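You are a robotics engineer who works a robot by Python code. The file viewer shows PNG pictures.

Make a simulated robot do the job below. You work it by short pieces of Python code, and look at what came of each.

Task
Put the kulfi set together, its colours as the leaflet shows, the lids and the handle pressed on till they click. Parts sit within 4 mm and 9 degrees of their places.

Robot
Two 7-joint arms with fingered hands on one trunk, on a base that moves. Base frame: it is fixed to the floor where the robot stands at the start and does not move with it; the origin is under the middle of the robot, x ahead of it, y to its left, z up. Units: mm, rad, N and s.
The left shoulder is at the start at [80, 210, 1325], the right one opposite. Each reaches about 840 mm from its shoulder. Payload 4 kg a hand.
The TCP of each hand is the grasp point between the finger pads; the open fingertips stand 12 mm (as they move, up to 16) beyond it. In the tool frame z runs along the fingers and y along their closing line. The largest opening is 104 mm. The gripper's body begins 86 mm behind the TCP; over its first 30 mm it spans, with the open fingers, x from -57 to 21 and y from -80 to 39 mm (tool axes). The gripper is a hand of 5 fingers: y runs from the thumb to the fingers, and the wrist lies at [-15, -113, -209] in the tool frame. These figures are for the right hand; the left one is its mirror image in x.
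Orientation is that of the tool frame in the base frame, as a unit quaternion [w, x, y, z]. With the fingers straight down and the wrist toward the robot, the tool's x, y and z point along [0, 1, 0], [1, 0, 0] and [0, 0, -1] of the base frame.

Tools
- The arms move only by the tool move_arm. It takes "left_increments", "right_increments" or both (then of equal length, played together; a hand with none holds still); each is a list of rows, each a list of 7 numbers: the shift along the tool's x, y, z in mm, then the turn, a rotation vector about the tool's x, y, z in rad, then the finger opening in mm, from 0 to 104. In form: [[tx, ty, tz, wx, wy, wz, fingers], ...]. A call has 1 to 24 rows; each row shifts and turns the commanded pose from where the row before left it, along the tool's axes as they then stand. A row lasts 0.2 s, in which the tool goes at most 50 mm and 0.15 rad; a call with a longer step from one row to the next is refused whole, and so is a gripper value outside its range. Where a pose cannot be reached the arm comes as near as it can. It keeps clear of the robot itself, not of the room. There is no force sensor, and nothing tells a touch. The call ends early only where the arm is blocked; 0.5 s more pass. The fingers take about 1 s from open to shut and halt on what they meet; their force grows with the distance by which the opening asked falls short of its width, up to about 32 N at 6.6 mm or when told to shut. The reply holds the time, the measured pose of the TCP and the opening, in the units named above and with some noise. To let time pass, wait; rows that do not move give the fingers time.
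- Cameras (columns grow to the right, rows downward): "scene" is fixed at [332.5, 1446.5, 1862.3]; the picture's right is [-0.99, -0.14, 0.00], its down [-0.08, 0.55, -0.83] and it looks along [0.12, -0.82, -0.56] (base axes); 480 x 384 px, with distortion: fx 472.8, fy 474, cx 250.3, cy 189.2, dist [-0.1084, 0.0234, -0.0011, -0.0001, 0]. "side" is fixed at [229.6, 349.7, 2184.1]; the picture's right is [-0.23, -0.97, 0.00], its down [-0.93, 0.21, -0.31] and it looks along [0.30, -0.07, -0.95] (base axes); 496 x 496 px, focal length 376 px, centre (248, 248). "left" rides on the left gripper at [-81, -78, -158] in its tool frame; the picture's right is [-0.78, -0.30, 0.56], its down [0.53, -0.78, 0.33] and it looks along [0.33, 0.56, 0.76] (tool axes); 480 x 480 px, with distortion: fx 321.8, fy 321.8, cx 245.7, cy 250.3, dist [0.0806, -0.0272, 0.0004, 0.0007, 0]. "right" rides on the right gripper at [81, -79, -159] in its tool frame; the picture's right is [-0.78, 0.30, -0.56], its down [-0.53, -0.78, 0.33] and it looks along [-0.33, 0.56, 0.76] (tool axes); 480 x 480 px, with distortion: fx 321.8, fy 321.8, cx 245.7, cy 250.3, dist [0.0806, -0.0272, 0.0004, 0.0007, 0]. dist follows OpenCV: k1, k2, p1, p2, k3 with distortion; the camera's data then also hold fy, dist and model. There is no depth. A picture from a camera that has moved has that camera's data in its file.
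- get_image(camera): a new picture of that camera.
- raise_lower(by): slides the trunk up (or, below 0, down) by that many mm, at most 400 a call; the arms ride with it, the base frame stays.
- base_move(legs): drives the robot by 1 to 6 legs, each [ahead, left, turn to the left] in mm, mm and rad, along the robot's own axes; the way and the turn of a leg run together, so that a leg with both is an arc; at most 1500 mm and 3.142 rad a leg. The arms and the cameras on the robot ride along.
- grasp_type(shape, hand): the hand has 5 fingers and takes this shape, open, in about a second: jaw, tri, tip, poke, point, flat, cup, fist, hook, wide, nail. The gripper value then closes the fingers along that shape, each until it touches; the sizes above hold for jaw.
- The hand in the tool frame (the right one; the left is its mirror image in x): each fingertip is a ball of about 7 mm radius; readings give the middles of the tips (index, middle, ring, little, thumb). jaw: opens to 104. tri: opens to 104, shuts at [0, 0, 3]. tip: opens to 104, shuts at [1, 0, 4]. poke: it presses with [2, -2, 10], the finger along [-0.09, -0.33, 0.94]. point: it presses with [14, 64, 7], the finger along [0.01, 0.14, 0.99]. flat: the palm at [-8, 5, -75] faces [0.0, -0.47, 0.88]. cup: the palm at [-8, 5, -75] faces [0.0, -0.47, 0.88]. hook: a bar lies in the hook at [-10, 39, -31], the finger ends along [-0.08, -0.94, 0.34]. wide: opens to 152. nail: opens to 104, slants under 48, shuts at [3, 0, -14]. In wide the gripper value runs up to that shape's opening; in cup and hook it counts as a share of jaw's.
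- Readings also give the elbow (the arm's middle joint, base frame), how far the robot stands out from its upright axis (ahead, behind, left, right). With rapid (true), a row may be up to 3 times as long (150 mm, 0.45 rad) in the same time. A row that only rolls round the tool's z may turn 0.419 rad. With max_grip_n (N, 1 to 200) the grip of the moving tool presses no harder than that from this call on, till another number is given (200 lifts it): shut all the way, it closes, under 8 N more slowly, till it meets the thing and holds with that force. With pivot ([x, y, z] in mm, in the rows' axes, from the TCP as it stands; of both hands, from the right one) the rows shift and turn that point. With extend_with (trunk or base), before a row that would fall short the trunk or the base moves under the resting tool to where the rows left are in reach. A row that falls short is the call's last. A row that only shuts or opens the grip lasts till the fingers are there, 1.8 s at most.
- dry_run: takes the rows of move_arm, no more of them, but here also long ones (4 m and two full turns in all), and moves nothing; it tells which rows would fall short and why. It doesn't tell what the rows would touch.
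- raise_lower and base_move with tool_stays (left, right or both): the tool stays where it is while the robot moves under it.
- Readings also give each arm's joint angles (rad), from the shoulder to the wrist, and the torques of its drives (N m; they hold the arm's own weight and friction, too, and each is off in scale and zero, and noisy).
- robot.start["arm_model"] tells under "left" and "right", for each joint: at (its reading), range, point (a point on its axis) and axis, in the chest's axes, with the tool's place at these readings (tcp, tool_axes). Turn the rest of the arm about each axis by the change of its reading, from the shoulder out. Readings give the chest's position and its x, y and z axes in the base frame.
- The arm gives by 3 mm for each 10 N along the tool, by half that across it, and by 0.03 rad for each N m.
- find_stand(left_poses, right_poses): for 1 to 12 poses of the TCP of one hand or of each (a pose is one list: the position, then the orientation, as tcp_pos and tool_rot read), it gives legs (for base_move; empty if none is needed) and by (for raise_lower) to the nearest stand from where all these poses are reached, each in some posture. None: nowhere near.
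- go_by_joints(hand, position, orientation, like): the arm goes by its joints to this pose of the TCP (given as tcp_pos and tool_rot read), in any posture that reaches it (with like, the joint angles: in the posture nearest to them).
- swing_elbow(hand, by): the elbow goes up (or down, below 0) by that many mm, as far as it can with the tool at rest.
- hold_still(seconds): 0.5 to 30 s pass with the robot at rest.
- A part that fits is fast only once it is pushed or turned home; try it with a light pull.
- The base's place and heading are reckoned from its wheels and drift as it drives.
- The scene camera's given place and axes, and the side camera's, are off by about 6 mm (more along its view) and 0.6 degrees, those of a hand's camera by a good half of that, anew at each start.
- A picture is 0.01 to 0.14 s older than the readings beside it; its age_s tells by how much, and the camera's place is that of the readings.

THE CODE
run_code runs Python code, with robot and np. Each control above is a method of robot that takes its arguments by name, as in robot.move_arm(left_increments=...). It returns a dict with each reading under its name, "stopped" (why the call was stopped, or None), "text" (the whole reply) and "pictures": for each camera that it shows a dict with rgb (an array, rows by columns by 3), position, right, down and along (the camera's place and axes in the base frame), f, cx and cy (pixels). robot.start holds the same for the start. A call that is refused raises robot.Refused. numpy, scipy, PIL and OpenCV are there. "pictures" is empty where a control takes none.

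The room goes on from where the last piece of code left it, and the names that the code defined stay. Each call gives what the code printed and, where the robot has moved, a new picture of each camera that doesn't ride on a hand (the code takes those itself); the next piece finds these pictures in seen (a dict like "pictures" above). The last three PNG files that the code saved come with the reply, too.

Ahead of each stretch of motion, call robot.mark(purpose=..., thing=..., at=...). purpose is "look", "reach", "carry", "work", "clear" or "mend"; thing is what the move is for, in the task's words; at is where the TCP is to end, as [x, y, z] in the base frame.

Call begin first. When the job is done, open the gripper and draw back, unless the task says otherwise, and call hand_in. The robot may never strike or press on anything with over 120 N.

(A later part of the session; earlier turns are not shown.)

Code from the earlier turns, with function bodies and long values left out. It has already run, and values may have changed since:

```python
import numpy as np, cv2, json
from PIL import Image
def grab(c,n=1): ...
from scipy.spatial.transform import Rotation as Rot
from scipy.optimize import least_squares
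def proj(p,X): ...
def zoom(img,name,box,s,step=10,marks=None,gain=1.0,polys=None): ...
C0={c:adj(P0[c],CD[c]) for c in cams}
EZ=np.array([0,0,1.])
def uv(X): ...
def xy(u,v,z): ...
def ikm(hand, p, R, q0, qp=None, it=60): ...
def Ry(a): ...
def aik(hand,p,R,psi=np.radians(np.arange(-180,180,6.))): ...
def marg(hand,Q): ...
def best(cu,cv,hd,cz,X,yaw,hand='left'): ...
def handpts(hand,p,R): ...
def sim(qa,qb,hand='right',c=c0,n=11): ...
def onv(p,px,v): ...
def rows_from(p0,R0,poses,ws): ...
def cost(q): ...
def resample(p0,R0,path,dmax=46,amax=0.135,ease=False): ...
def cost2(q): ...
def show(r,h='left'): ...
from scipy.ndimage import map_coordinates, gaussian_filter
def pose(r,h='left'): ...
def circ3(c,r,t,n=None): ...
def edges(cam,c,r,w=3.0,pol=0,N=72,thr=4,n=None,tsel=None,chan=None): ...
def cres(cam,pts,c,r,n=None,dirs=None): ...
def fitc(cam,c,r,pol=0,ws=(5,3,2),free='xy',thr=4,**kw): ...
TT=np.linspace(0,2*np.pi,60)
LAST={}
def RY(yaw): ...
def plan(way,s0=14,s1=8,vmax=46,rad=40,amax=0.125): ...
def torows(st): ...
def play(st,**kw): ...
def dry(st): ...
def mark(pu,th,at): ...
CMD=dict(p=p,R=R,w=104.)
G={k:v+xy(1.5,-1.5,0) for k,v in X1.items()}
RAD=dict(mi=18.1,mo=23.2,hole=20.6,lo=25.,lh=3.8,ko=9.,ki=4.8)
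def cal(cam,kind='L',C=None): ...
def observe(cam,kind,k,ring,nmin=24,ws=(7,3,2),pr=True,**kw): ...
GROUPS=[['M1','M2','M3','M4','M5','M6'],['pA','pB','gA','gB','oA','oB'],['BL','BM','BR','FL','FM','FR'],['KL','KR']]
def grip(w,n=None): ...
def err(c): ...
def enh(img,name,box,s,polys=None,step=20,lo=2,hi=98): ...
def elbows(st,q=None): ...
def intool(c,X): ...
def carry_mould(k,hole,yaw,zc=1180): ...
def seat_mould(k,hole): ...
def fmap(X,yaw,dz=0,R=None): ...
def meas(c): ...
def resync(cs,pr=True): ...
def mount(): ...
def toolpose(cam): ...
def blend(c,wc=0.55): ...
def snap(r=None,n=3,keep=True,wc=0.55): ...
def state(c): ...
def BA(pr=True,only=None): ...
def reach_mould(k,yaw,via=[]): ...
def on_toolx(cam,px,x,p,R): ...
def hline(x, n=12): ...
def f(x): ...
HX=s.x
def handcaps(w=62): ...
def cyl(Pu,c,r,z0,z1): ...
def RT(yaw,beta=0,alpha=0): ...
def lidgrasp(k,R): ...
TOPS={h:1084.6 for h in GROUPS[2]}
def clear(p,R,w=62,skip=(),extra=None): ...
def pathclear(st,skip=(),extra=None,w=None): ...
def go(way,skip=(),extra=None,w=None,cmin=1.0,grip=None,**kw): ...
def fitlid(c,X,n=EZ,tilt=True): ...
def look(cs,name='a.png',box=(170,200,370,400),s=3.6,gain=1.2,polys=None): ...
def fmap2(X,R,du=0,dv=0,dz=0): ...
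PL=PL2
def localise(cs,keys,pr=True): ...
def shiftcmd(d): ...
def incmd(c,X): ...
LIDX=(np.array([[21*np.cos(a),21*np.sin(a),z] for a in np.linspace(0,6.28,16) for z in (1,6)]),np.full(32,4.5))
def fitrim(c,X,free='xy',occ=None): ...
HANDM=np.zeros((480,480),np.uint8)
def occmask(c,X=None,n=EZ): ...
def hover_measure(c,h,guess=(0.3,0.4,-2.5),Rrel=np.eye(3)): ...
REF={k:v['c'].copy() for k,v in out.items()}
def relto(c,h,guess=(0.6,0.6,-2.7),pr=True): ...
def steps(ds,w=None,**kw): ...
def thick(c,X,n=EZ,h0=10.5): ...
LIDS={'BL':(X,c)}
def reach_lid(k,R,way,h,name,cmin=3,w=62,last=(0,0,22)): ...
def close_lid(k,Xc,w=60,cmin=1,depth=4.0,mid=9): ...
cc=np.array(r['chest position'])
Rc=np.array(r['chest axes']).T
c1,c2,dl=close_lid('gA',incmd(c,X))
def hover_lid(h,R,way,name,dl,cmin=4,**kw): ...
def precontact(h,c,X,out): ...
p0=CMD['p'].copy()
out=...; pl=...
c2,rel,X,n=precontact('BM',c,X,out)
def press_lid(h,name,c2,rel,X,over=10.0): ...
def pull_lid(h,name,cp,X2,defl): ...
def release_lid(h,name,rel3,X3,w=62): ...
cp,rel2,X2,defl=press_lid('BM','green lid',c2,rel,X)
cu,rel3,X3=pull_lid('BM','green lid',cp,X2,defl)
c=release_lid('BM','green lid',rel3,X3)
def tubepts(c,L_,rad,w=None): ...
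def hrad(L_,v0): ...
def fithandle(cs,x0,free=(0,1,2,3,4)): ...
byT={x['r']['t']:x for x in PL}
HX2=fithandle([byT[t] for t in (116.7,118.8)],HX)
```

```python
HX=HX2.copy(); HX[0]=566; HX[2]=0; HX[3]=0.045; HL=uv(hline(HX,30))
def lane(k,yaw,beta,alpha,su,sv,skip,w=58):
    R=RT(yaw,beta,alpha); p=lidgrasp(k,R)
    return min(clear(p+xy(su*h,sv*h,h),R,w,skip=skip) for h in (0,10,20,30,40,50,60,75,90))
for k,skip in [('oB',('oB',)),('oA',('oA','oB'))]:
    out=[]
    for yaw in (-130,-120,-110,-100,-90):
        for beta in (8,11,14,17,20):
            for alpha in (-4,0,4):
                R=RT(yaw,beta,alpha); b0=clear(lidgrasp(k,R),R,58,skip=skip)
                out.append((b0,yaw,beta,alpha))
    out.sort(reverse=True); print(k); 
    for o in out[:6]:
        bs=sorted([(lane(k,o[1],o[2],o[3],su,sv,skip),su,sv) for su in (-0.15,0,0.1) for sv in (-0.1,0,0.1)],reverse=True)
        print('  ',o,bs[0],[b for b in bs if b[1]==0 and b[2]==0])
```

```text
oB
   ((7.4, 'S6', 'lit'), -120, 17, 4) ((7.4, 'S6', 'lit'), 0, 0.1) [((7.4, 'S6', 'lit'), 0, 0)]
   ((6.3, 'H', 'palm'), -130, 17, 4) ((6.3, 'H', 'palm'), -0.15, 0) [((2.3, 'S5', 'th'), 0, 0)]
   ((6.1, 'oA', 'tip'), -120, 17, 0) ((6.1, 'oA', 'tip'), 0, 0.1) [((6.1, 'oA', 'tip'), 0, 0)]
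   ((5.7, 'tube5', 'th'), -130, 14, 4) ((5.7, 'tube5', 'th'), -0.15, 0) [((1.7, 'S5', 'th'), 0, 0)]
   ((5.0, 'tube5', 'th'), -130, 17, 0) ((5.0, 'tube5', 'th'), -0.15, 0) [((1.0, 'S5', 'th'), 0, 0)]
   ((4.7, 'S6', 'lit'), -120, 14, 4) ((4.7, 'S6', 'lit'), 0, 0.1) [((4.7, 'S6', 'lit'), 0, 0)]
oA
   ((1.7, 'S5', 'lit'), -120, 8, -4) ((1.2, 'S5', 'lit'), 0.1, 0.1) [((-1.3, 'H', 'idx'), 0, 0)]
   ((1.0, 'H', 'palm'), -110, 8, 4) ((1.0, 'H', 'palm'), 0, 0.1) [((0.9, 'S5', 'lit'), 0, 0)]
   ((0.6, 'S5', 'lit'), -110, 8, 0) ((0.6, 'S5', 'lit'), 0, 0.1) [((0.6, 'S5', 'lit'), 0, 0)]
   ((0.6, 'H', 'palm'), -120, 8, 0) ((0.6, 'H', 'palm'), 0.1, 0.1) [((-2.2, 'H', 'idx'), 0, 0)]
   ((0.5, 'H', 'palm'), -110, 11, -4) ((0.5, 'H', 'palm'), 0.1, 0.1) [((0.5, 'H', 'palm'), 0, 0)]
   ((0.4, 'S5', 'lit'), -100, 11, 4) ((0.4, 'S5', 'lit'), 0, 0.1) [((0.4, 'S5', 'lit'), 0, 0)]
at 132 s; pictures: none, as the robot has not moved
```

```python
RO=RT(-120,16,2); tg=lidgrasp('oB',RO)+[0,0,-0.5]
for dz in (0,-30): print(dz,fmap2(tg,RO,0,0,dz)); 
W=tg+RO@[15,-113,-209]; print(uv(W).round(),np.linalg.norm(W-(cc+Rc@[76.6,208.3,0])))
for y in (0,-15,-30,-45): print(y,fmap2(G['mBR']+[0,0,10],RT(y,16,2)),fmap2(G['mBR']+[0,0,55],RT(y,16,2)))
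way=[(CMD['p']+[0,0,55],CMD['R'],62,35),(xy(605,-200,1160),RT(-100,14,2),58,80),(tg+xy(0,0,135),RO,58,40),(tg+xy(0,0,100),RO,58)]
st=plan(way,s0=12,s1=12); print(len(st),pathclear(st,skip=('BM',)))
print(dry(st[:20]+[(tg+[0,0,50],RO,58),(tg,RO,58)]))
q=np.array(LAST['r']['left_joint angles'])
for p,R_,w in st+[(tg+[0,0,50],RO,58),(tg,RO,58)]:
    q,e,pts=ikm('left',Rc.T@(p-cc),Rc.T@R_,q,it=7); print(uv(p).round(),q.round(2),round(e,1),'elbow',uv(Rc@pts[3]+cc).round())
```

```text
0 ......-++########################################+-.........
-30 ......-++#########################################+-........
[ 633. -234. 1219.] 584.6927796223338
0 ......--++#########################################++--..... .....--++###########################################++--....
-15 ......--++#######################++++++++##########++--..... .....--++###########################################++--....
-30 ......--++#######################+++++++++++#######++--..... .....--++###########################++++++++########++--....
-45 ......--++########################+++--+++++++#####++--..... .....-+++###########+++++++++#######++++++++++######+++-....
22 (15.9, 'stand', 'tip', 0)
every row is in reach
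[ 575.  229. 1107.] [-0.18  1.11  1.74  1.84 -0.44 -1.58 -1.62] 0.0 elbow [ 443.  -36. 1315.]
[ 575.  226. 1131.] [-0.18  1.15  1.68  1.88 -0.49 -1.62 -1.6 ] 0.0 elbow [ 447.  -39. 1325.]
[ 576.  207. 1148.] [-0.24  1.18  1.66  1.92 -0.52 -1.65 -1.59] 0.0 elbow [ 441.  -54. 1332.]
[ 578.  185. 1150.] [-0.29  1.17  1.65  1.93 -0.51 -1.7  -1.66] 0.0 elbow [ 433.  -64. 1330.]
[ 580.  152. 1151.] [-0.38  1.17  1.66  1.95 -0.49 -1.71 -1.71] 0.0 elbow [ 417.  -84. 1329.]
[ 582.  118. 1152.] [-0.47  1.17  1.66  1.96 -0.48 -1.72 -1.75] 0.0 elbow [ 400. -102. 1328.]
[ 585.   85. 1152.] [-0.55  1.17  1.66  1.95 -0.48 -1.73 -1.78] 0.0 elbow [ 382. -118. 1328.]
[ 587.   52. 1153.] [-0.63  1.17  1.65  1.94 -0.48 -1.73 -1.81] 0.0 elbow [ 364. -131. 1328.]
[ 590.   18. 1154.] [-0.71  1.17  1.63  1.91 -0.48 -1.73 -1.84] 0.0 elbow [ 347. -142. 1328.]
[ 592.  -15. 1155.] [-0.77  1.17  1.61  1.87 -0.49 -1.72 -1.86] 0.0 elbow [ 332. -150. 1329.]
[ 594.  -48. 1156.] [-0.82  1.18  1.58  1.82 -0.5  -1.72 -1.88] 0.0 elbow [ 320. -157. 1329.]
[ 597.  -82. 1157.] [-0.86  1.18  1.55  1.75 -0.51 -1.71 -1.9 ] 0.0 elbow [ 310. -161. 1330.]
[ 599. -115. 1158.] [-0.89  1.19  1.52  1.68 -0.52 -1.7  -1.92] 0.0 elbow [ 303. -164. 1332.]
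[ 601. -145. 1158.] [-0.9   1.2   1.49  1.59 -0.53 -1.7  -1.95] 0.0 elbow [ 300. -166. 1333.]
[ 603. -168. 1158.] [-0.89  1.2   1.45  1.51 -0.53 -1.71 -1.99] 0.0 elbow [ 302. -166. 1334.]
[ 605. -200. 1158.] [-0.89  1.22  1.42  1.4  -0.54 -1.68 -2.  ] 0.0 elbow [ 302. -167. 1337.]
[ 609. -245. 1155.] [-0.89  1.24  1.4   1.25 -0.54 -1.62 -1.97] 0.0 elbow [ 305. -168. 1343.]
[ 612. -283. 1152.] [-0.86  1.26  1.38  1.08 -0.54 -1.56 -1.96] 0.0 elbow [ 313. -167. 1348.]
[ 615. -315. 1148.] [-0.81  1.28  1.36  0.92 -0.55 -1.5  -1.96] 0.0 elbow [ 326. -164. 1354.]
[ 617. -337. 1138.] [-0.76  1.28  1.34  0.76 -0.55 -1.45 -1.97] 0.0 elbow [ 340. -157. 1355.]
[ 618. -346. 1122.] [-0.74  1.27  1.34  0.69 -0.54 -1.39 -1.95] 0.0 elbow [ 344. -153. 1351.]
[ 618. -347. 1110.] [-0.73  1.25  1.35  0.67 -0.53 -1.37 -1.96] 0.0 elbow [ 346. -151. 1346.]
[ 618. -347. 1060.] [-0.68  1.19  1.36  0.54 -0.51 -1.25 -1.99] 0.0 elbow [ 355. -137. 1328.]
[ 618. -347. 1010.] [-0.58  1.13  1.35  0.34 -0.51 -1.1  -2.  ] 0.0 elbow [ 373. -116. 1313.]
at 132 s; pictures: scene, side
```

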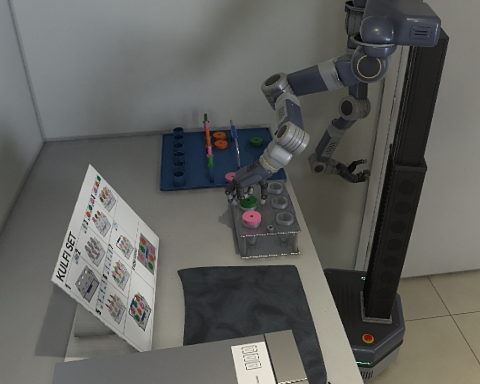

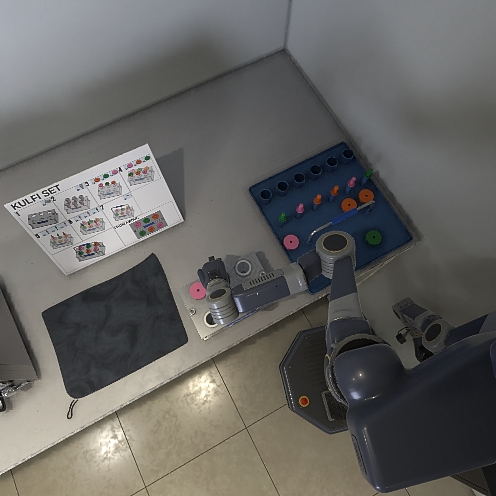

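```python
mark('reach','orange lid',tg)
go([(CMD['p']+[0,0,55],CMD['R'],62,35),(xy(605,-200,1160),RT(-100,14,2),58,80),(tg+xy(0,0,140),RO,58,35),(tg+xy(0,0,85),RO,58)],s0=12,s1=12,skip=('BM',),cmin=5)
c=snap(); state(c)
for k in ['oB','oA']:
    try:
        X,n,cnt,rms=fitlid(c,G[k],tilt=False); print(k,uv(X).round(1),'map',uv(G[k]).round(1),'cmd',uv(incmd(c,X)).round(1),cnt,rms)
    except Exception as e: print(k,'not seen')
q=cal(c); L_=hline(HX); L_=L_[((L_-q['position'])@q['along']>60)]
pl=[proj(q,circ3(G[k]+[0,0,dz],rr,TT)) for k in ['S5','S6'] for dz,rr in [(-1,6.5),(-33,12),(-98.5,8)]]+[proj(q,circ3(G[k],25,TT)) for k in ['oA','oB']]+[proj(q,L_[len(L_)//2:])]
look([c],box=(0,0,480,480),s=2.4,polys=[pl],gain=1.5)
sc=grab('scene',6); sd=grab('side',6)
Image.fromarray(np.hstack([zoom(sc['rgb'],None,(185,60,275,160),8,gain=1.5),zoom(sd['rgb'],None,(310,140,410,240),8,gain=1.5)])).save('b.png')
```

```text
rows 23 clearance (15.7, 'stand', 'tip', 0)
t 137.4 cmd [ 618.  -347.1 1095.3] meas-cmd [-1.2  0.8  1.6] [ 1. -3.  3.] w 59.2 q [-0.74  1.2   1.27  0.69 -0.44 -1.36 -1.95] elbow [ 343. -143. 1332.]
oB [ 618.2 -349.  1011.4] map [ 618.7 -347.7 1011.9] cmd [ 618.6 -349.4 1010.7] 120 0.11
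oA [ 617.3 -278.3 1011.6] map [ 617.5 -277.4 1011.9] cmd [ 617.8 -278.7 1010.8] 102 0.14
at 137 s; pictures: scene, side, a.png, b.png
```

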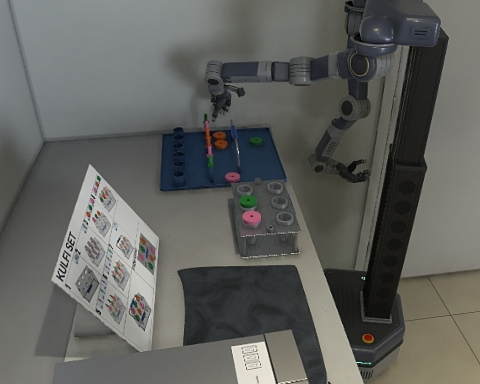

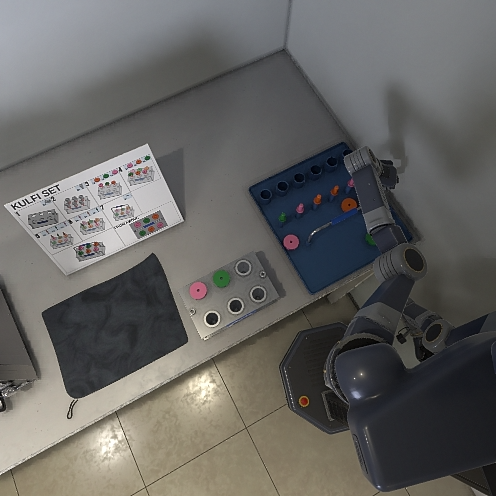

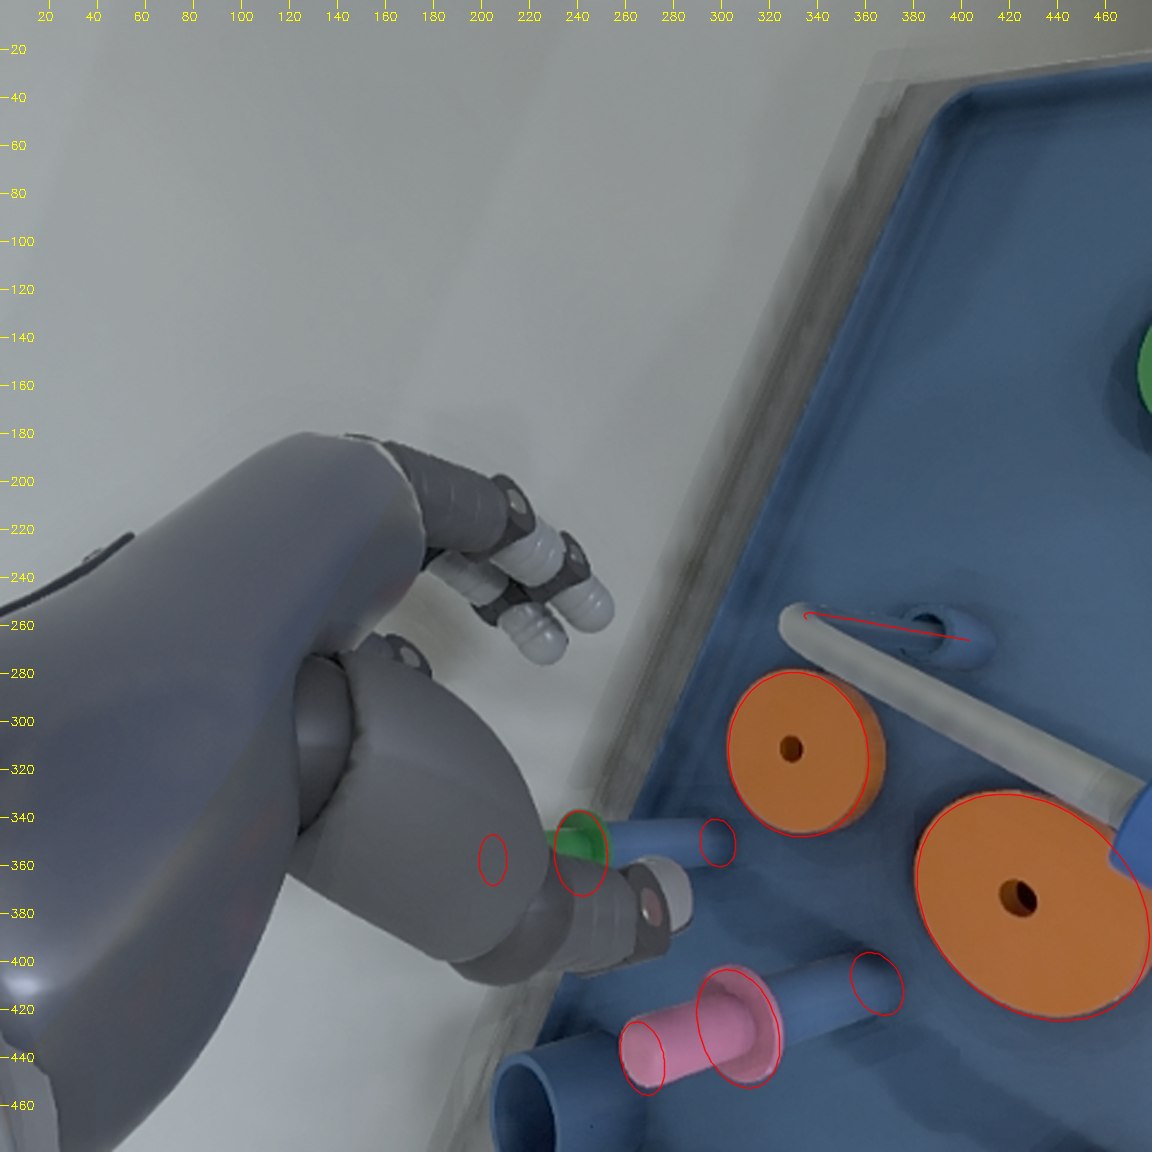

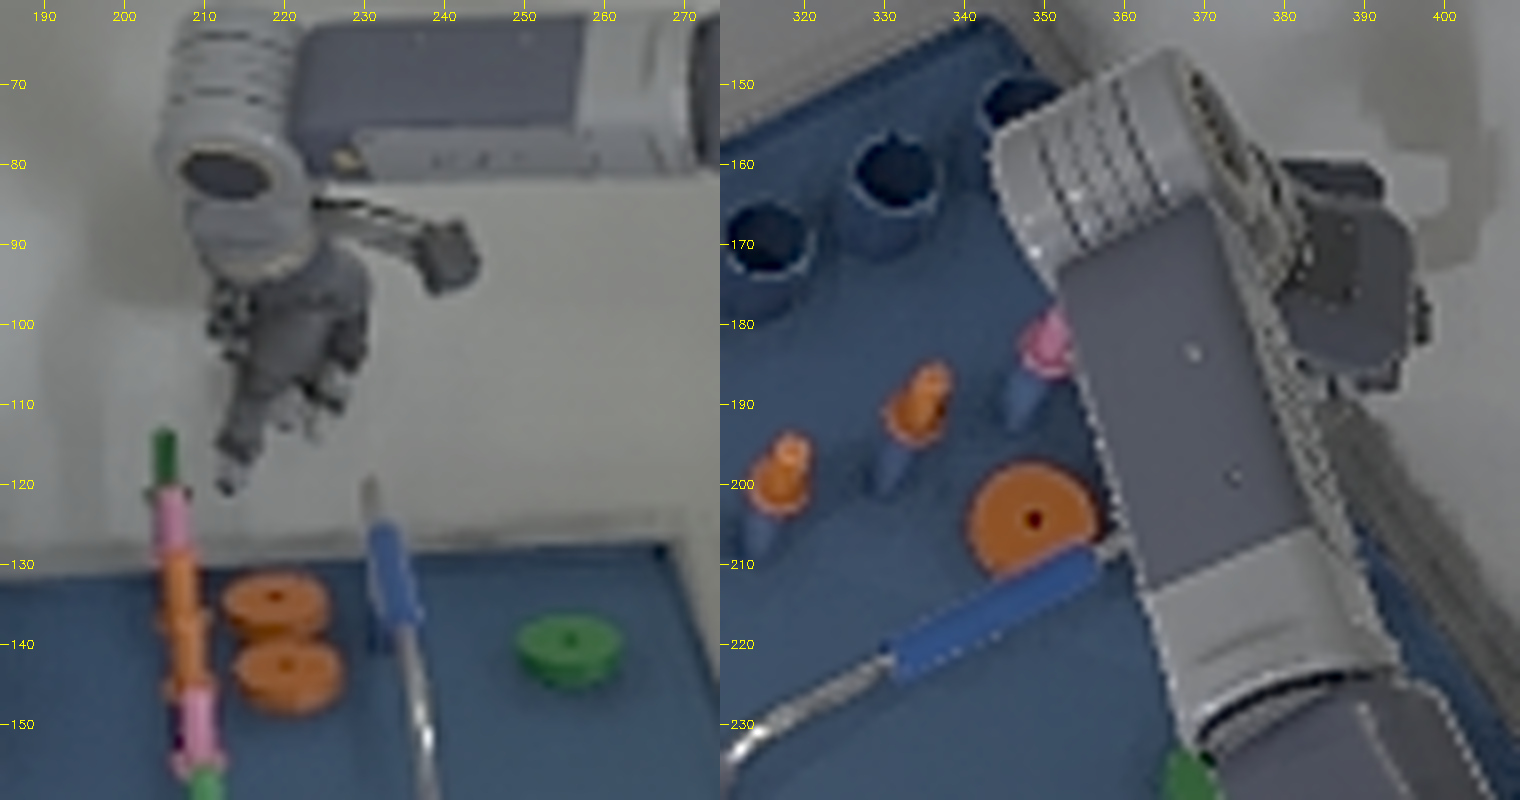

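```python
c=PL[-1]; p,Rr=toolpose(c); SC=C0['scene']
off=np.mean([proj(SC,G['oB'])[0]-[218.9,134.1],proj(SC,G['oA'])[0]-[220.2,142.6],proj(SC,G['S6'])[0]-[205,113.6]],0); print(off)
def sil(cam,p,Rr,w,off,box,s):
    P_,r,nm=handcaps(w); W=p+P_@Rr.T; px=proj(cam,W)-off; dd=(W-cam['position'])@cam['along']; m=np.zeros(((box[3]-box[1])*s,(box[2]-box[0])*s),np.uint8)
    for a,rr,d in zip(px,r,dd): cv2.circle(m,(int((a[0]-box[0]+.5)*s),int((a[1]-box[1]+.5)*s)),int(rr*cam['f']/d*s),1,-1)
    return cv2.findContours(m,cv2.RETR_LIST,cv2.CHAIN_APPROX_NONE)[0]
box=(190,70,260,140); im=zoom(sc['rgb'],None,box,12,gain=1.5); im2=im.copy(); cv2.drawContours(im2,sil(SC,p,Rr,58,off,box,12),-1,(255,0,0),1)
Image.fromarray(np.hstack([im,im2])).save('a.png')
```

```text
[-2.08127971  1.11586744]
at 137 s; pictures: a.png
```

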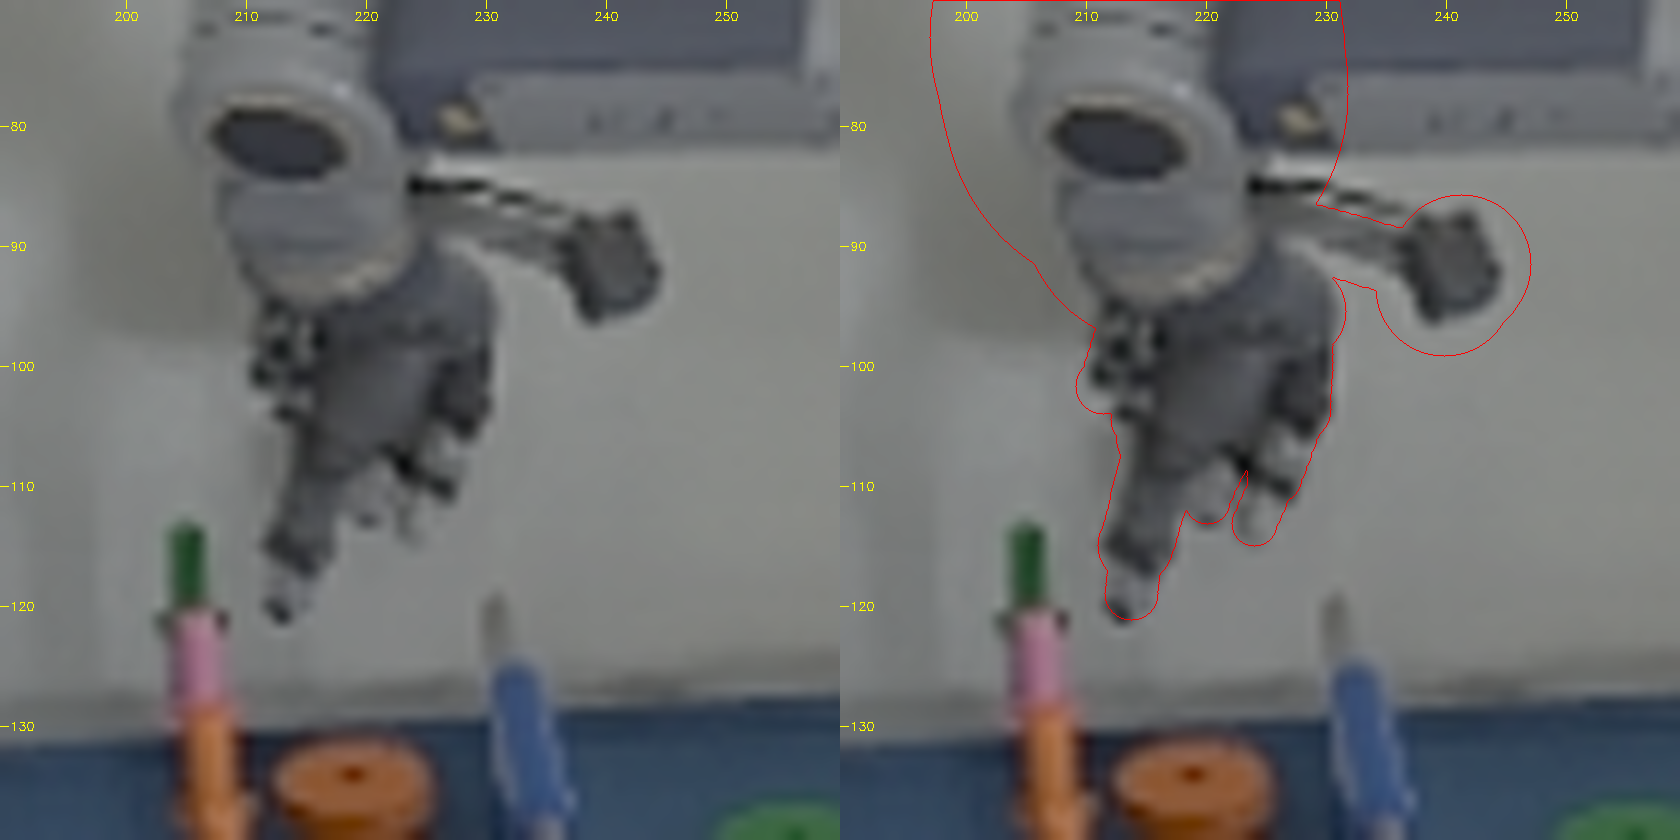

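```python
shiftcmd(xy(0,1.6,1.1))
tg=lidgrasp('oB',RO)+[0,0,-0.5]
go([(tg+[0,0,18],RO,58)],s0=10,s1=8,vmax=24,skip=('oB',),cmin=4)
c=snap(); state(c); X,n,cnt,rms=fitlid(c,G['oB'],tilt=False); Xc=incmd(c,X); print(uv(X).round(1),uv(Xc).round(1),cnt,rms)
assert np.linalg.norm(Xc-G['oB'])<4
c1,c2,dl=close_lid('oB',Xc,w=58,depth=4.8,mid=8,cmin=2)
print(c2['r']['left_fingertips']); state(c2)
look([c,c1,c2],s=2.5)
```

```text
rows 5 clearance (7.4, 'S5', 'th', 3)
t 138.8 cmd [ 618.  -347.1 1028.3] meas-cmd [-0.3 -0.6 -1.3] [ 2. -1.  4.] w 59.2 q [-0.64  1.13  1.29  0.46 -0.43 -1.17 -1.98] elbow [ 361. -122. 1312.]
[ 617.7 -347.2 1012.8] [ 617.9 -347.  1013.4] 83 0.15
  rows 2 clearance (6.3, 'oA', 'tip', 1)
t 139.6 cmd [ 617.1 -346.3 1012. ] meas-cmd [-0.1 -1.3 -0.9] [-0. -2.  2.] w 58.9 q [-0.61  1.11  1.28  0.39 -0.42 -1.12 -1.99] elbow [ 368. -115. 1307.]
lid in tool [ 1.14  0.31 -0.68] 66 0.14
held: w 44.8 lid in tool [ 1.07 -0.98 -0.31] tilt [-0.3  0.7] 58 0.19
[[-8.2, 28.4, 4.4], [7.9, 27.3, 4.2], [25.2, -6.7, -56.0], [35.9, -9.3, -62.0], [-0.8, -32.8, 3.0]]
t 140.7 cmd [ 617.1 -346.3 1012. ] meas-cmd [ 0.1 -1.4 -0.6] [0. 0. 4.] w 44.8 q [-0.61  1.11  1.28  0.39 -0.42 -1.12 -1.99] elbow [ 368. -115. 1307.]
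at 141 s; pictures: scene, side, a.png
```

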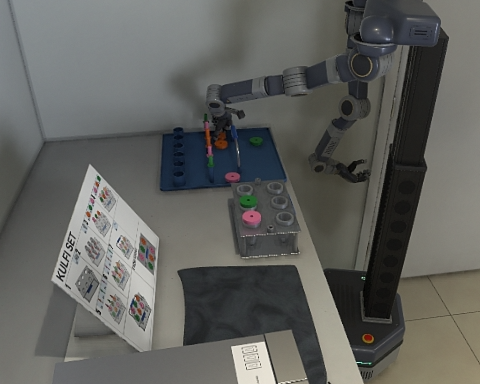

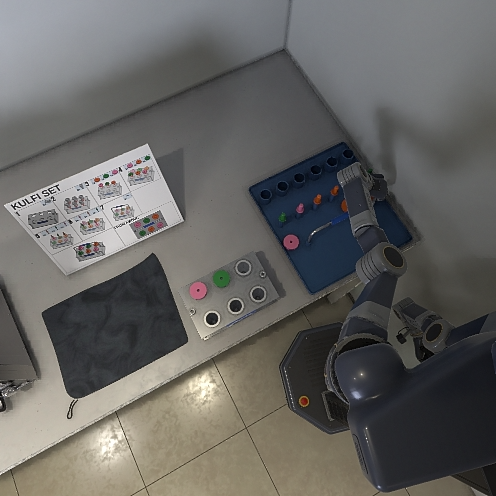

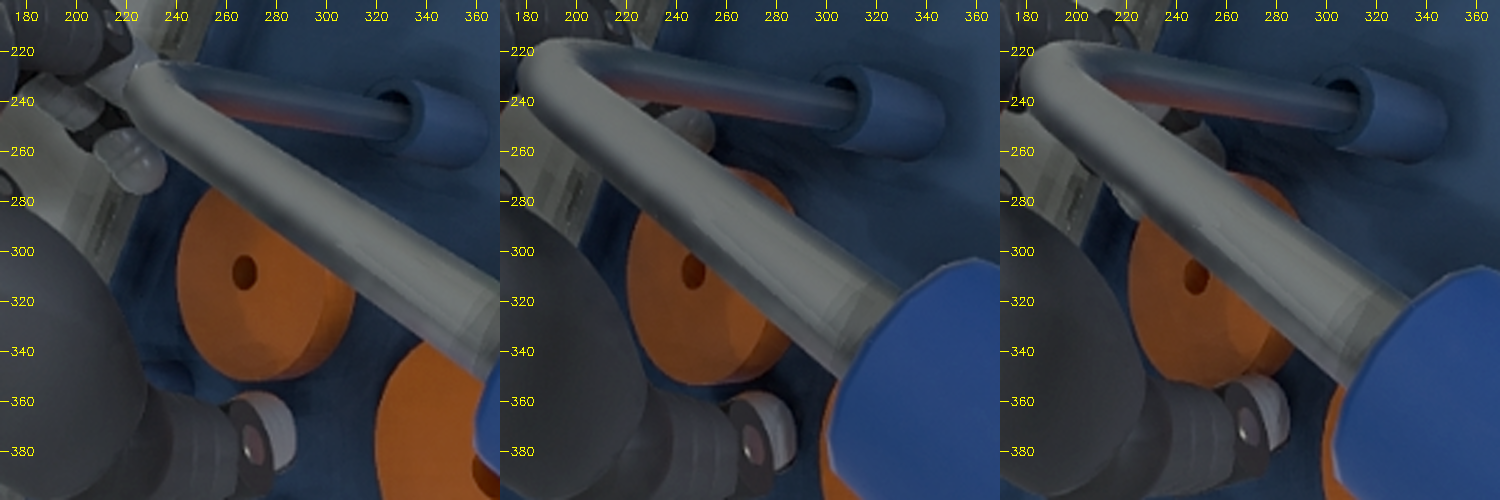

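```python
print(c2['r']['text'].split('left_joint')[0])
r=grip(0,32); c3=snap(keep=False); state(c3); print(r['left_fingertips'],r['left_joint torques'])
X,n,cnt,rms=fitlid(c3,toolpose(c3)[0]+toolpose(c3)[1]@dl); print(intool(c3,X).round(2),np.degrees(uv(n))[:2].round(1),cnt,rms)
look([c2,c3],box=(120,160,360,440),s=3.2,gain=1.6)
```

```text
t: 140.7
left_tcp_pos: [686.8, -170.9, 1011.0]
left_tool_rot: [0.0, 0.982, -0.125, 0.14]
left_width: 44.8
left_shape: tri
left_fingertips: [[-8.2, 28.4, 4.4], [7.9, 27.3, 4.2], [25.2, -6.7, -56.0], [35.9, -9.3, -62.0], [-0.8, -32.8, 3.0]]

t 141.4 cmd [ 617.1 -346.3 1012. ] meas-cmd [ 0.6 -1.5 -0.5] [-1.  0.  4.] w 34.5 q [-0.61  1.11  1.28  0.39 -0.42 -1.12 -1.98] elbow [ 366. -116. 1306.]
[[-9.3, 26.7, 3.8], [6.2, 25.7, 4.1], [24.1, -7.7, -61.6], [36.3, -7.6, -67.3], [0.6, -29.5, 2.2]] [0.52, 14.49, -0.84, 1.79, 0.16, -0.13, 0.12]
[0.25 1.17 0.52] [-1.1  0.6] 49 0.17
at 141 s; pictures: scene, side, a.png
```

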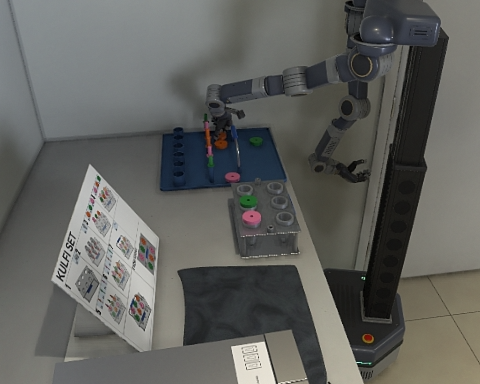

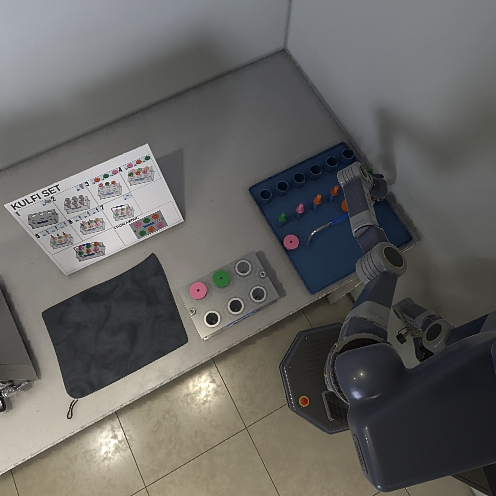

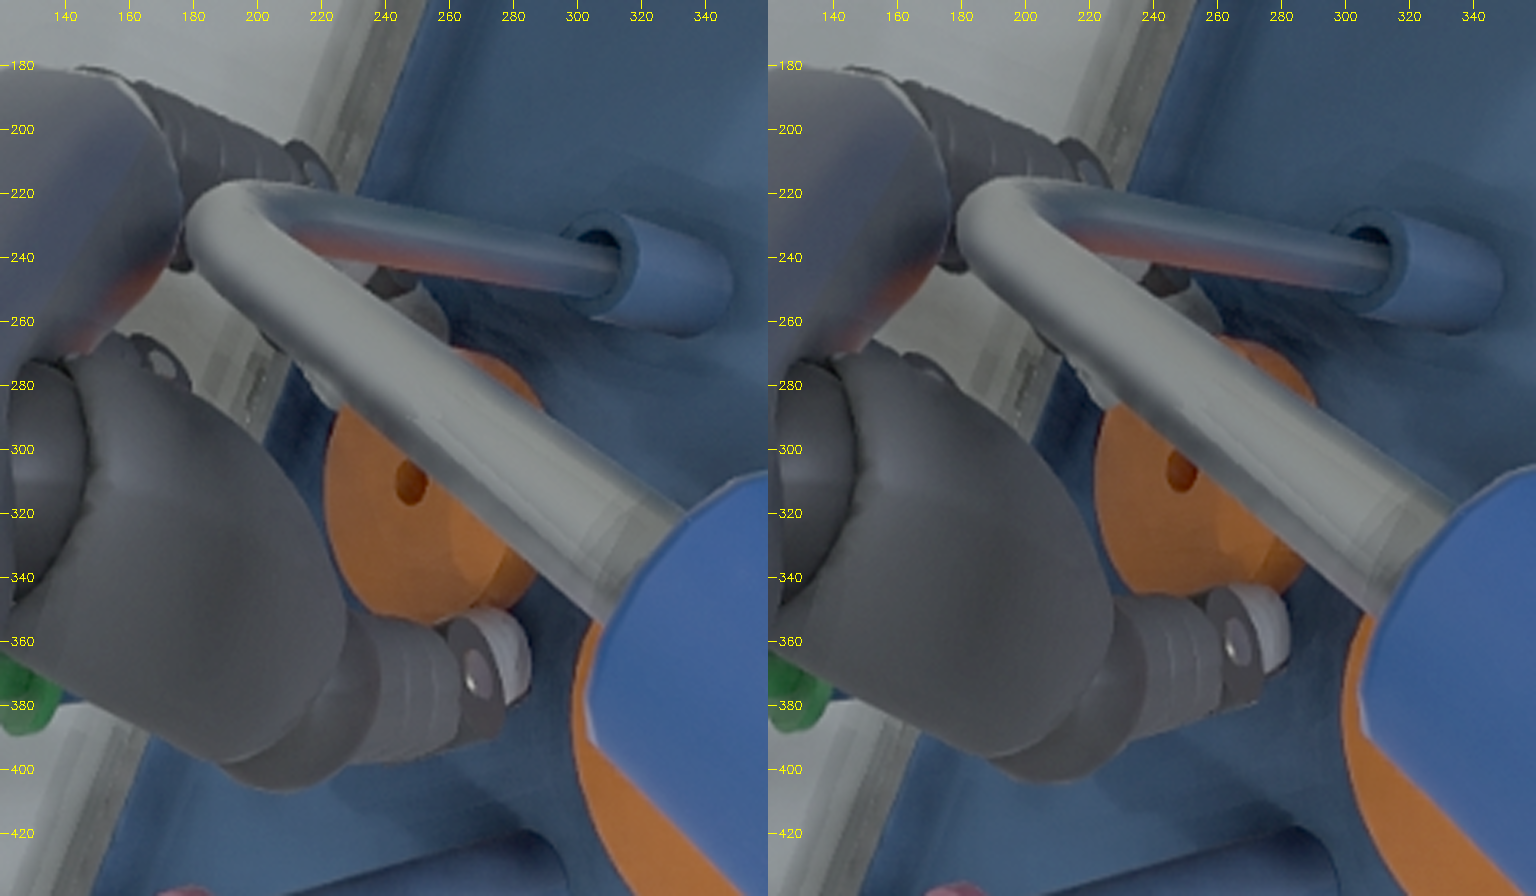

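```python
dl=intool(c3,X)
def lidx(R): return (np.array([R.T@[21*np.cos(a),21*np.sin(a),-z] for a in np.linspace(0,6.28,16) for z in (4,9)]),np.full(32,4.5))
LIDX=lidx(RO); p0=CMD['p'].copy()
c,X,n,out,pl=hover_lid('BR',RT(-20,16,2),[(p0+xy(0,0,140),RO,0,35),(xy(605,-200,1158),RT(-100,16,2),0,80)],'orange lid',dl,cmin=4)
look([c,c],box=(180,150,480,480),s=2.5,polys=[None,pl])
```

```text
rows 21 clearance (7.6, 'S6', 'lit', 0)
t 146.8 cmd [ 574.9  152.3 1130.6] meas-cmd [-2.3  0.2 -4.2] [ 1. -2. -1.] w 33.9 q [-0.7   1.05  1.76  2.06 -0.43 -1.37 -1.6 ] elbow [ 341. -126. 1299.]
lid in tool [-1.45  0.28 -1.05] tilt deg [ 0.1 -2.1] 88 0.16
   BR [ 576.63  153.08 1084.63] d [0.5 0.8] 135 135 0.17 free z [ 576.1  152.7 1085.6]
   FR [ 483.76  152.16 1084.63] d [0.3 0.2] 161 164 0.2 free z [ 483.5  151.7 1085.8]
at 147 s; pictures: scene, side, a.png
```

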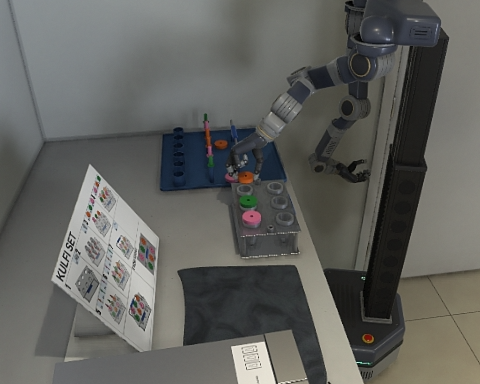

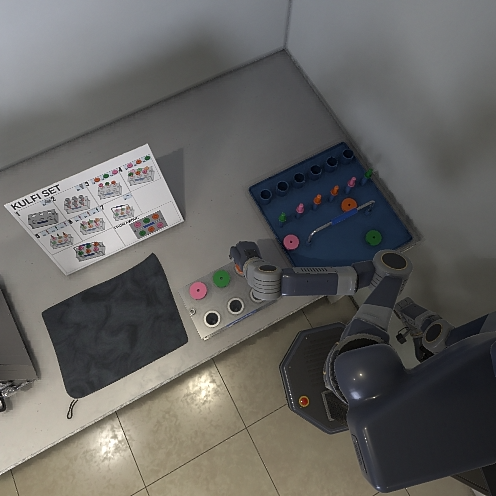

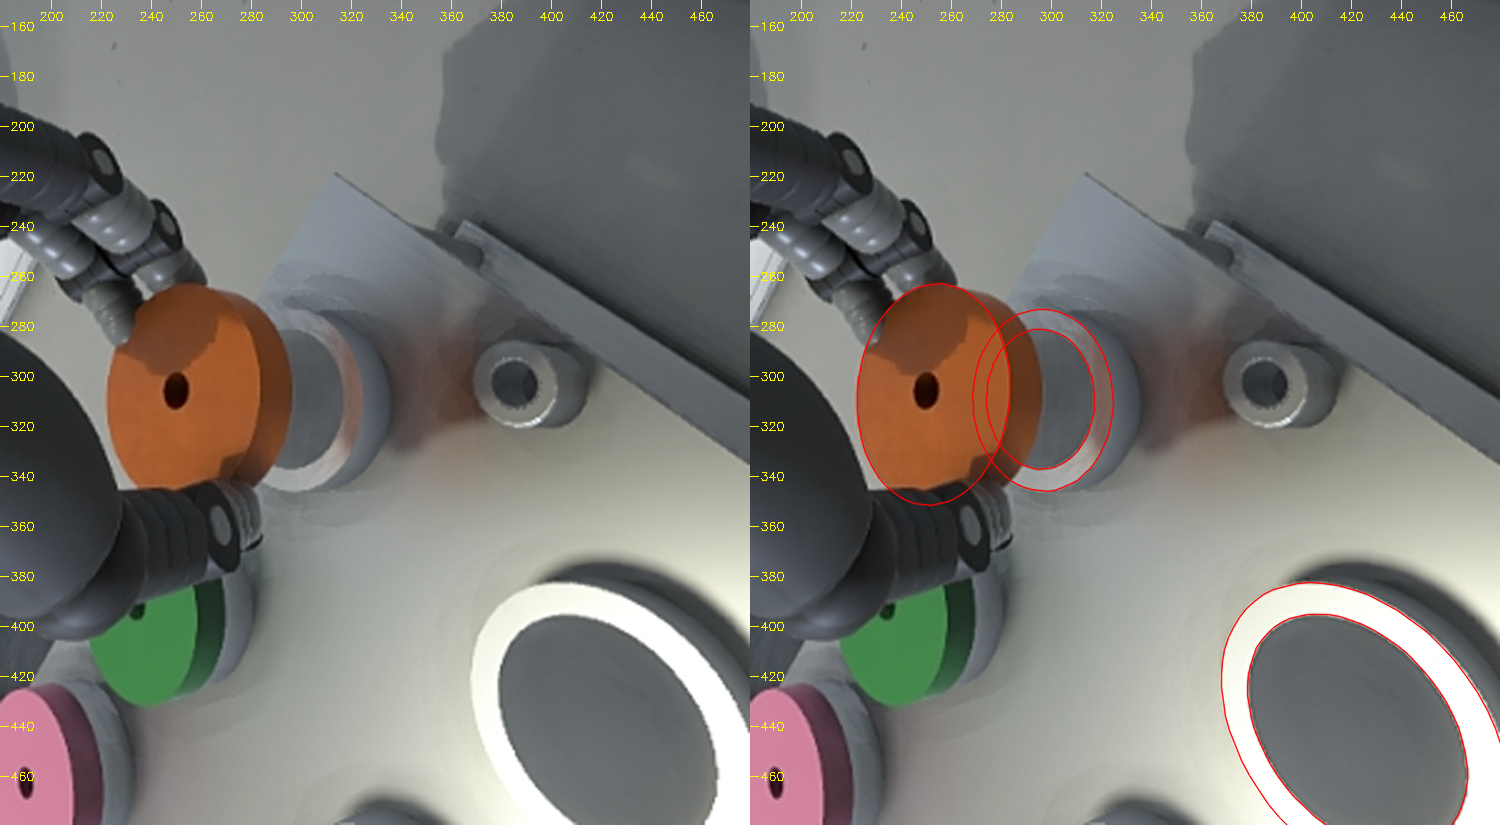

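```python
def freeref(c,X,n,out):
    occ=occmask(c,X,n); zs=[];ws=[]
    for k,v in out.items():
        f2=fitrim(c,v['c'],'xyz',occ); zs.append(f2['c'][2]); ws.append(f2['n']**3)
    z=np.average(zs,weights=ws); REF.clear()
    for k,v in out.items():
        f1=fitrim(c,np.r_[v['c'][:2],z],'xy',occ); v['c']=f1['c']; REF[k]=f1['c'].copy()
    for k in ['KL','KR']:
        f1=fitc(cal(c),G[k]+[0,0,z-1084.6],RAD['ki'],pol=1,ws=(4,3,2))
        if f1 and f1['n']>60 and f1['rms']<0.3: REF[k]=f1['c']
    print('refs',{k:uv(v).round(1).tolist() for k,v in REF.items()})
def precontact(h,c,X,out,n=EZ,top=18.5):
    Rl=Rot.from_rotvec(np.cross(n,EZ)).as_matrix() if np.degrees(np.linalg.norm(n[:2]))>0.9 else np.eye(3)
    d=out[h]['c']+[0,0,top]-X; print('shift',uv(d).round(2)); off=CMD['R']@intool(c,X); tg=CMD['p']+d+off-Rl@off; R=Rl@CMD['R']
    go([(tg+[0,0,12],R,0,6),(tg,R,0)],w=46,skip=(h,),s0=8,s1=4)
    c2=snap(keep=False); state(c2); rel,X,n=relto(c2,h,guess=intool(c,X)); return c2,rel,X,n
def relto(c,h,guess=(0.6,0.6,-2.7),pr=True):
    p,Rr=toolpose(c); X,n,cnt,rms=fitlid(c,p+Rr@np.array(guess)); occ=occmask(c,X,n); ds=[];ws=[]
    for k in REF:
        if k==h: continue
        if k in GROUPS[2] and TOPS[k]<1090:
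            f1=fitrim(c,REF[k],occ=occ)
            if f1 and f1['n']>90:
                f2=fitrim(c,f1['c'],'xyz',occ); ds.append(f2['c']-REF[k]); ws.append(f2['n']**2)
        elif k[0]=='L':
            try:
                X_,n_,cnt_,rms_=fitlid(c,REF[k],tilt=False)
                if cnt_>70: ds.append(X_-REF[k]); ws.append((1.6*cnt_)**2)
            except Exception: pass
    dm=np.average(ds,0,ws) if ds else np.zeros(3); rel=X-(REF[h]+dm)
    if pr: print('lid in tool',intool(c,X).round(2),'tilt',np.degrees(uv(n))[:2].round(1),cnt,rms,'| lid - mould',uv(rel).round(2),'refs',uv(np.array(ds)).round(1).tolist() if ds else None)
    for k in ['KL','KR']:
        if k in REF:
            f1=fitc(cal(c),REF[k]+dm,RAD['ki'],pol=1,ws=(4,3,2))
            if f1 and f1['n']>55: print('    socket check',k,uv(f1['c']-REF[k]-dm).round(2))
    return rel,X,n
freeref(c,X,n,out)
c2,rel,X,n=precontact('BR',c,X,out,n)
look([c2],box=(180,150,480,480),s=3)
```

```text
refs {'BR': [576.1, 152.6, 1085.7], 'FR': [483.5, 151.7, 1085.7]}
shift [  2.46   1.94 -25.09]
  rows 3 clearance (18.4, 'stand', 'tip', 2)
t 147.8 cmd [ 577.4  154.2 1105.5] meas-cmd [-1.4  1.2 -2.6] [ 0. -2. -3.] w 33.9 q [-0.68  1.01  1.82  2.01 -0.34 -1.35 -1.62] elbow [ 347. -119. 1286.]
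lid in tool [-1.44  0.33 -0.97] tilt [-0.1 -0. ] 90 0.16 | lid - mould [-0.23  0.39 18.82] refs [[0.7, 0.1, 0.3]]
at 148 s; pictures: scene, side, a.png
```

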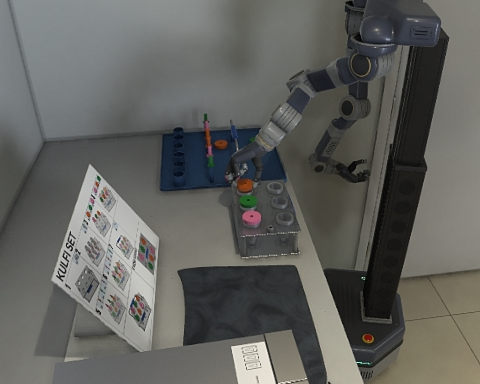

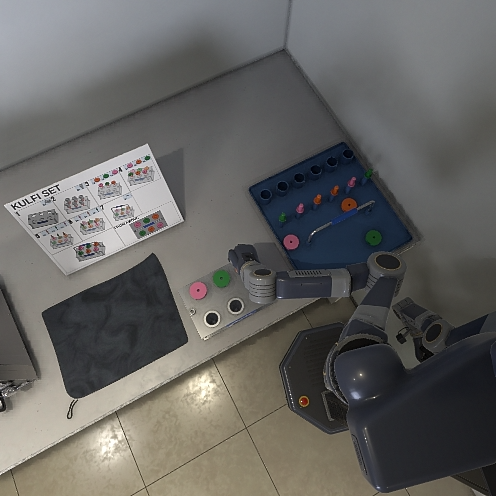

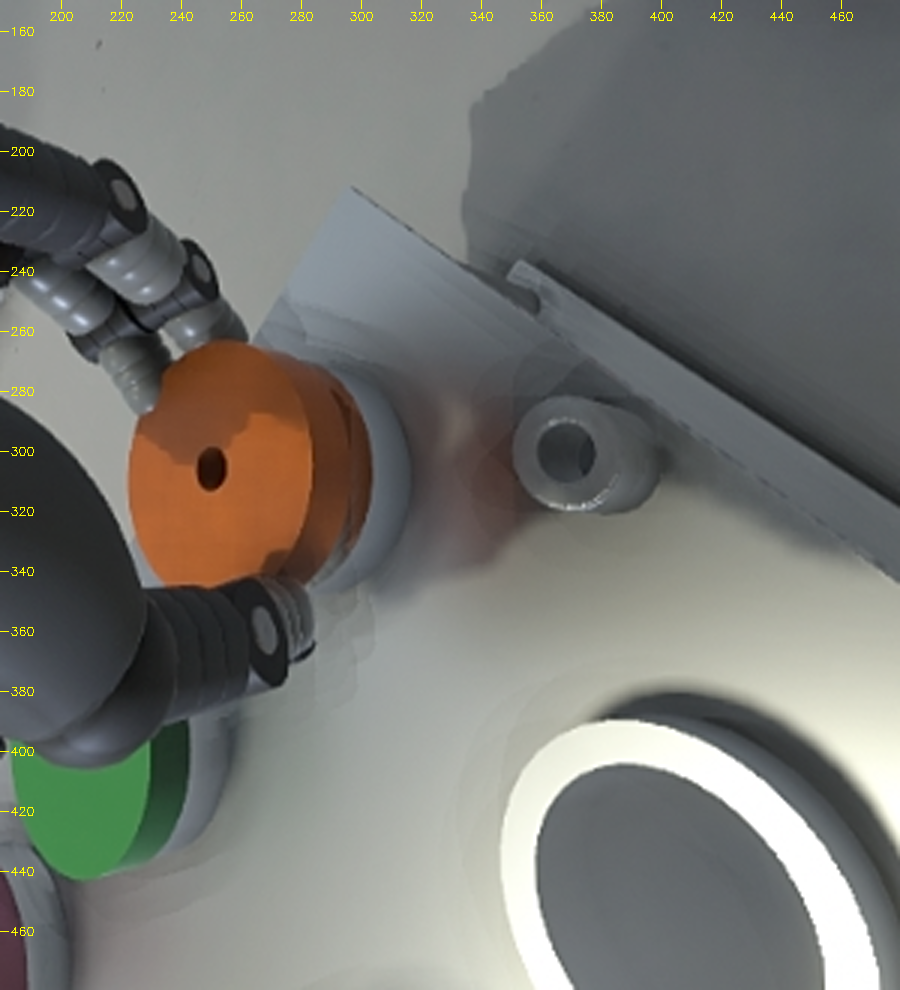

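```python
def press_lid(h,name,c2,rel,X,over=10.0):
    free=rel[2]-11; zt=CMD['R'][:,2]*[1,1,0]; lat=0.4*over*zt
    mark('work',name,CMD['p']+[0,0,11-rel[2]])
    n_=int(np.ceil(over/3.4)); steps([-rel*[1,1,0]+[0,0,-1]]+[[0,0,-(free-1)/2]]*2+[lat/n_+[0,0,-over/n_]]*n_)
    cp=snap(keep=False,wc=0); cp['lat']=lat; state(cp); rel2,X2,n2=relto(cp,h,guess=intool(c2,X)+[0,0,-1.5])
    defl=(cp['meas'][0]-cp['cmd'][0]-(c2['meas'][0]-c2['cmd'][0]))[2]; print('deflection',round(defl,1))
    return cp,rel2,X2,defl
def pull_lid(h,name,cp,X2,defl):
    up=defl+5.5; mark('work',name+', light pull',CMD['p']+[0,0,up])
    steps([[0,0,up*.4]-cp['lat']*.6,[0,0,up*.35]-cp['lat']*.4,[0,0,up*.25]])
    cu=snap(keep=False); state(cu); rel3,X3,n3=relto(cu,h,guess=intool(cp,X2)+[0,0,0.7]); return cu,rel3,X3
cp,rel2,X2,defl=press_lid('BR','orange lid',c2,rel,X)
assert rel2[2]<12.2
cu,rel3,X3=pull_lid('BR','orange lid',cp,X2,defl)
look([cp,cu],box=(200,240,340,380),s=5)
```

```text
t 149.3 cmd [ 577.9  154.8 1087.6] meas-cmd [-2.3 -0.6  5.4] [  6. -10.  -2.] w 34.5 q [-0.69  1.    1.85  1.99 -0.31 -1.32 -1.64] elbow [ 341. -117. 1284.]
lid in tool [-1.02 -0.36 -3.04] tilt [0.1 0.2] 89 0.13 | lid - mould [-0.27 -0.21 10.65] refs [[-1.1, 0.3, -0.7]]
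deflection 8.0
t 150.3 cmd [ 577.6  153.8 1101.1] meas-cmd [-1.9 -1.2 -0.7] [ 3. -5. -1.] w 34.2 q [-0.68  1.01  1.83  2.01 -0.33 -1.34 -1.62] elbow [ 343. -122. 1288.]
lid in tool [-2.54 -0.4  -1.87] tilt [-0.7 -1. ] 88 0.18 | lid - mould [-0.89 -1.19 16.04] refs [[0.2, -0.8, 0.2]]
at 150 s; pictures: scene, side, a.png
```

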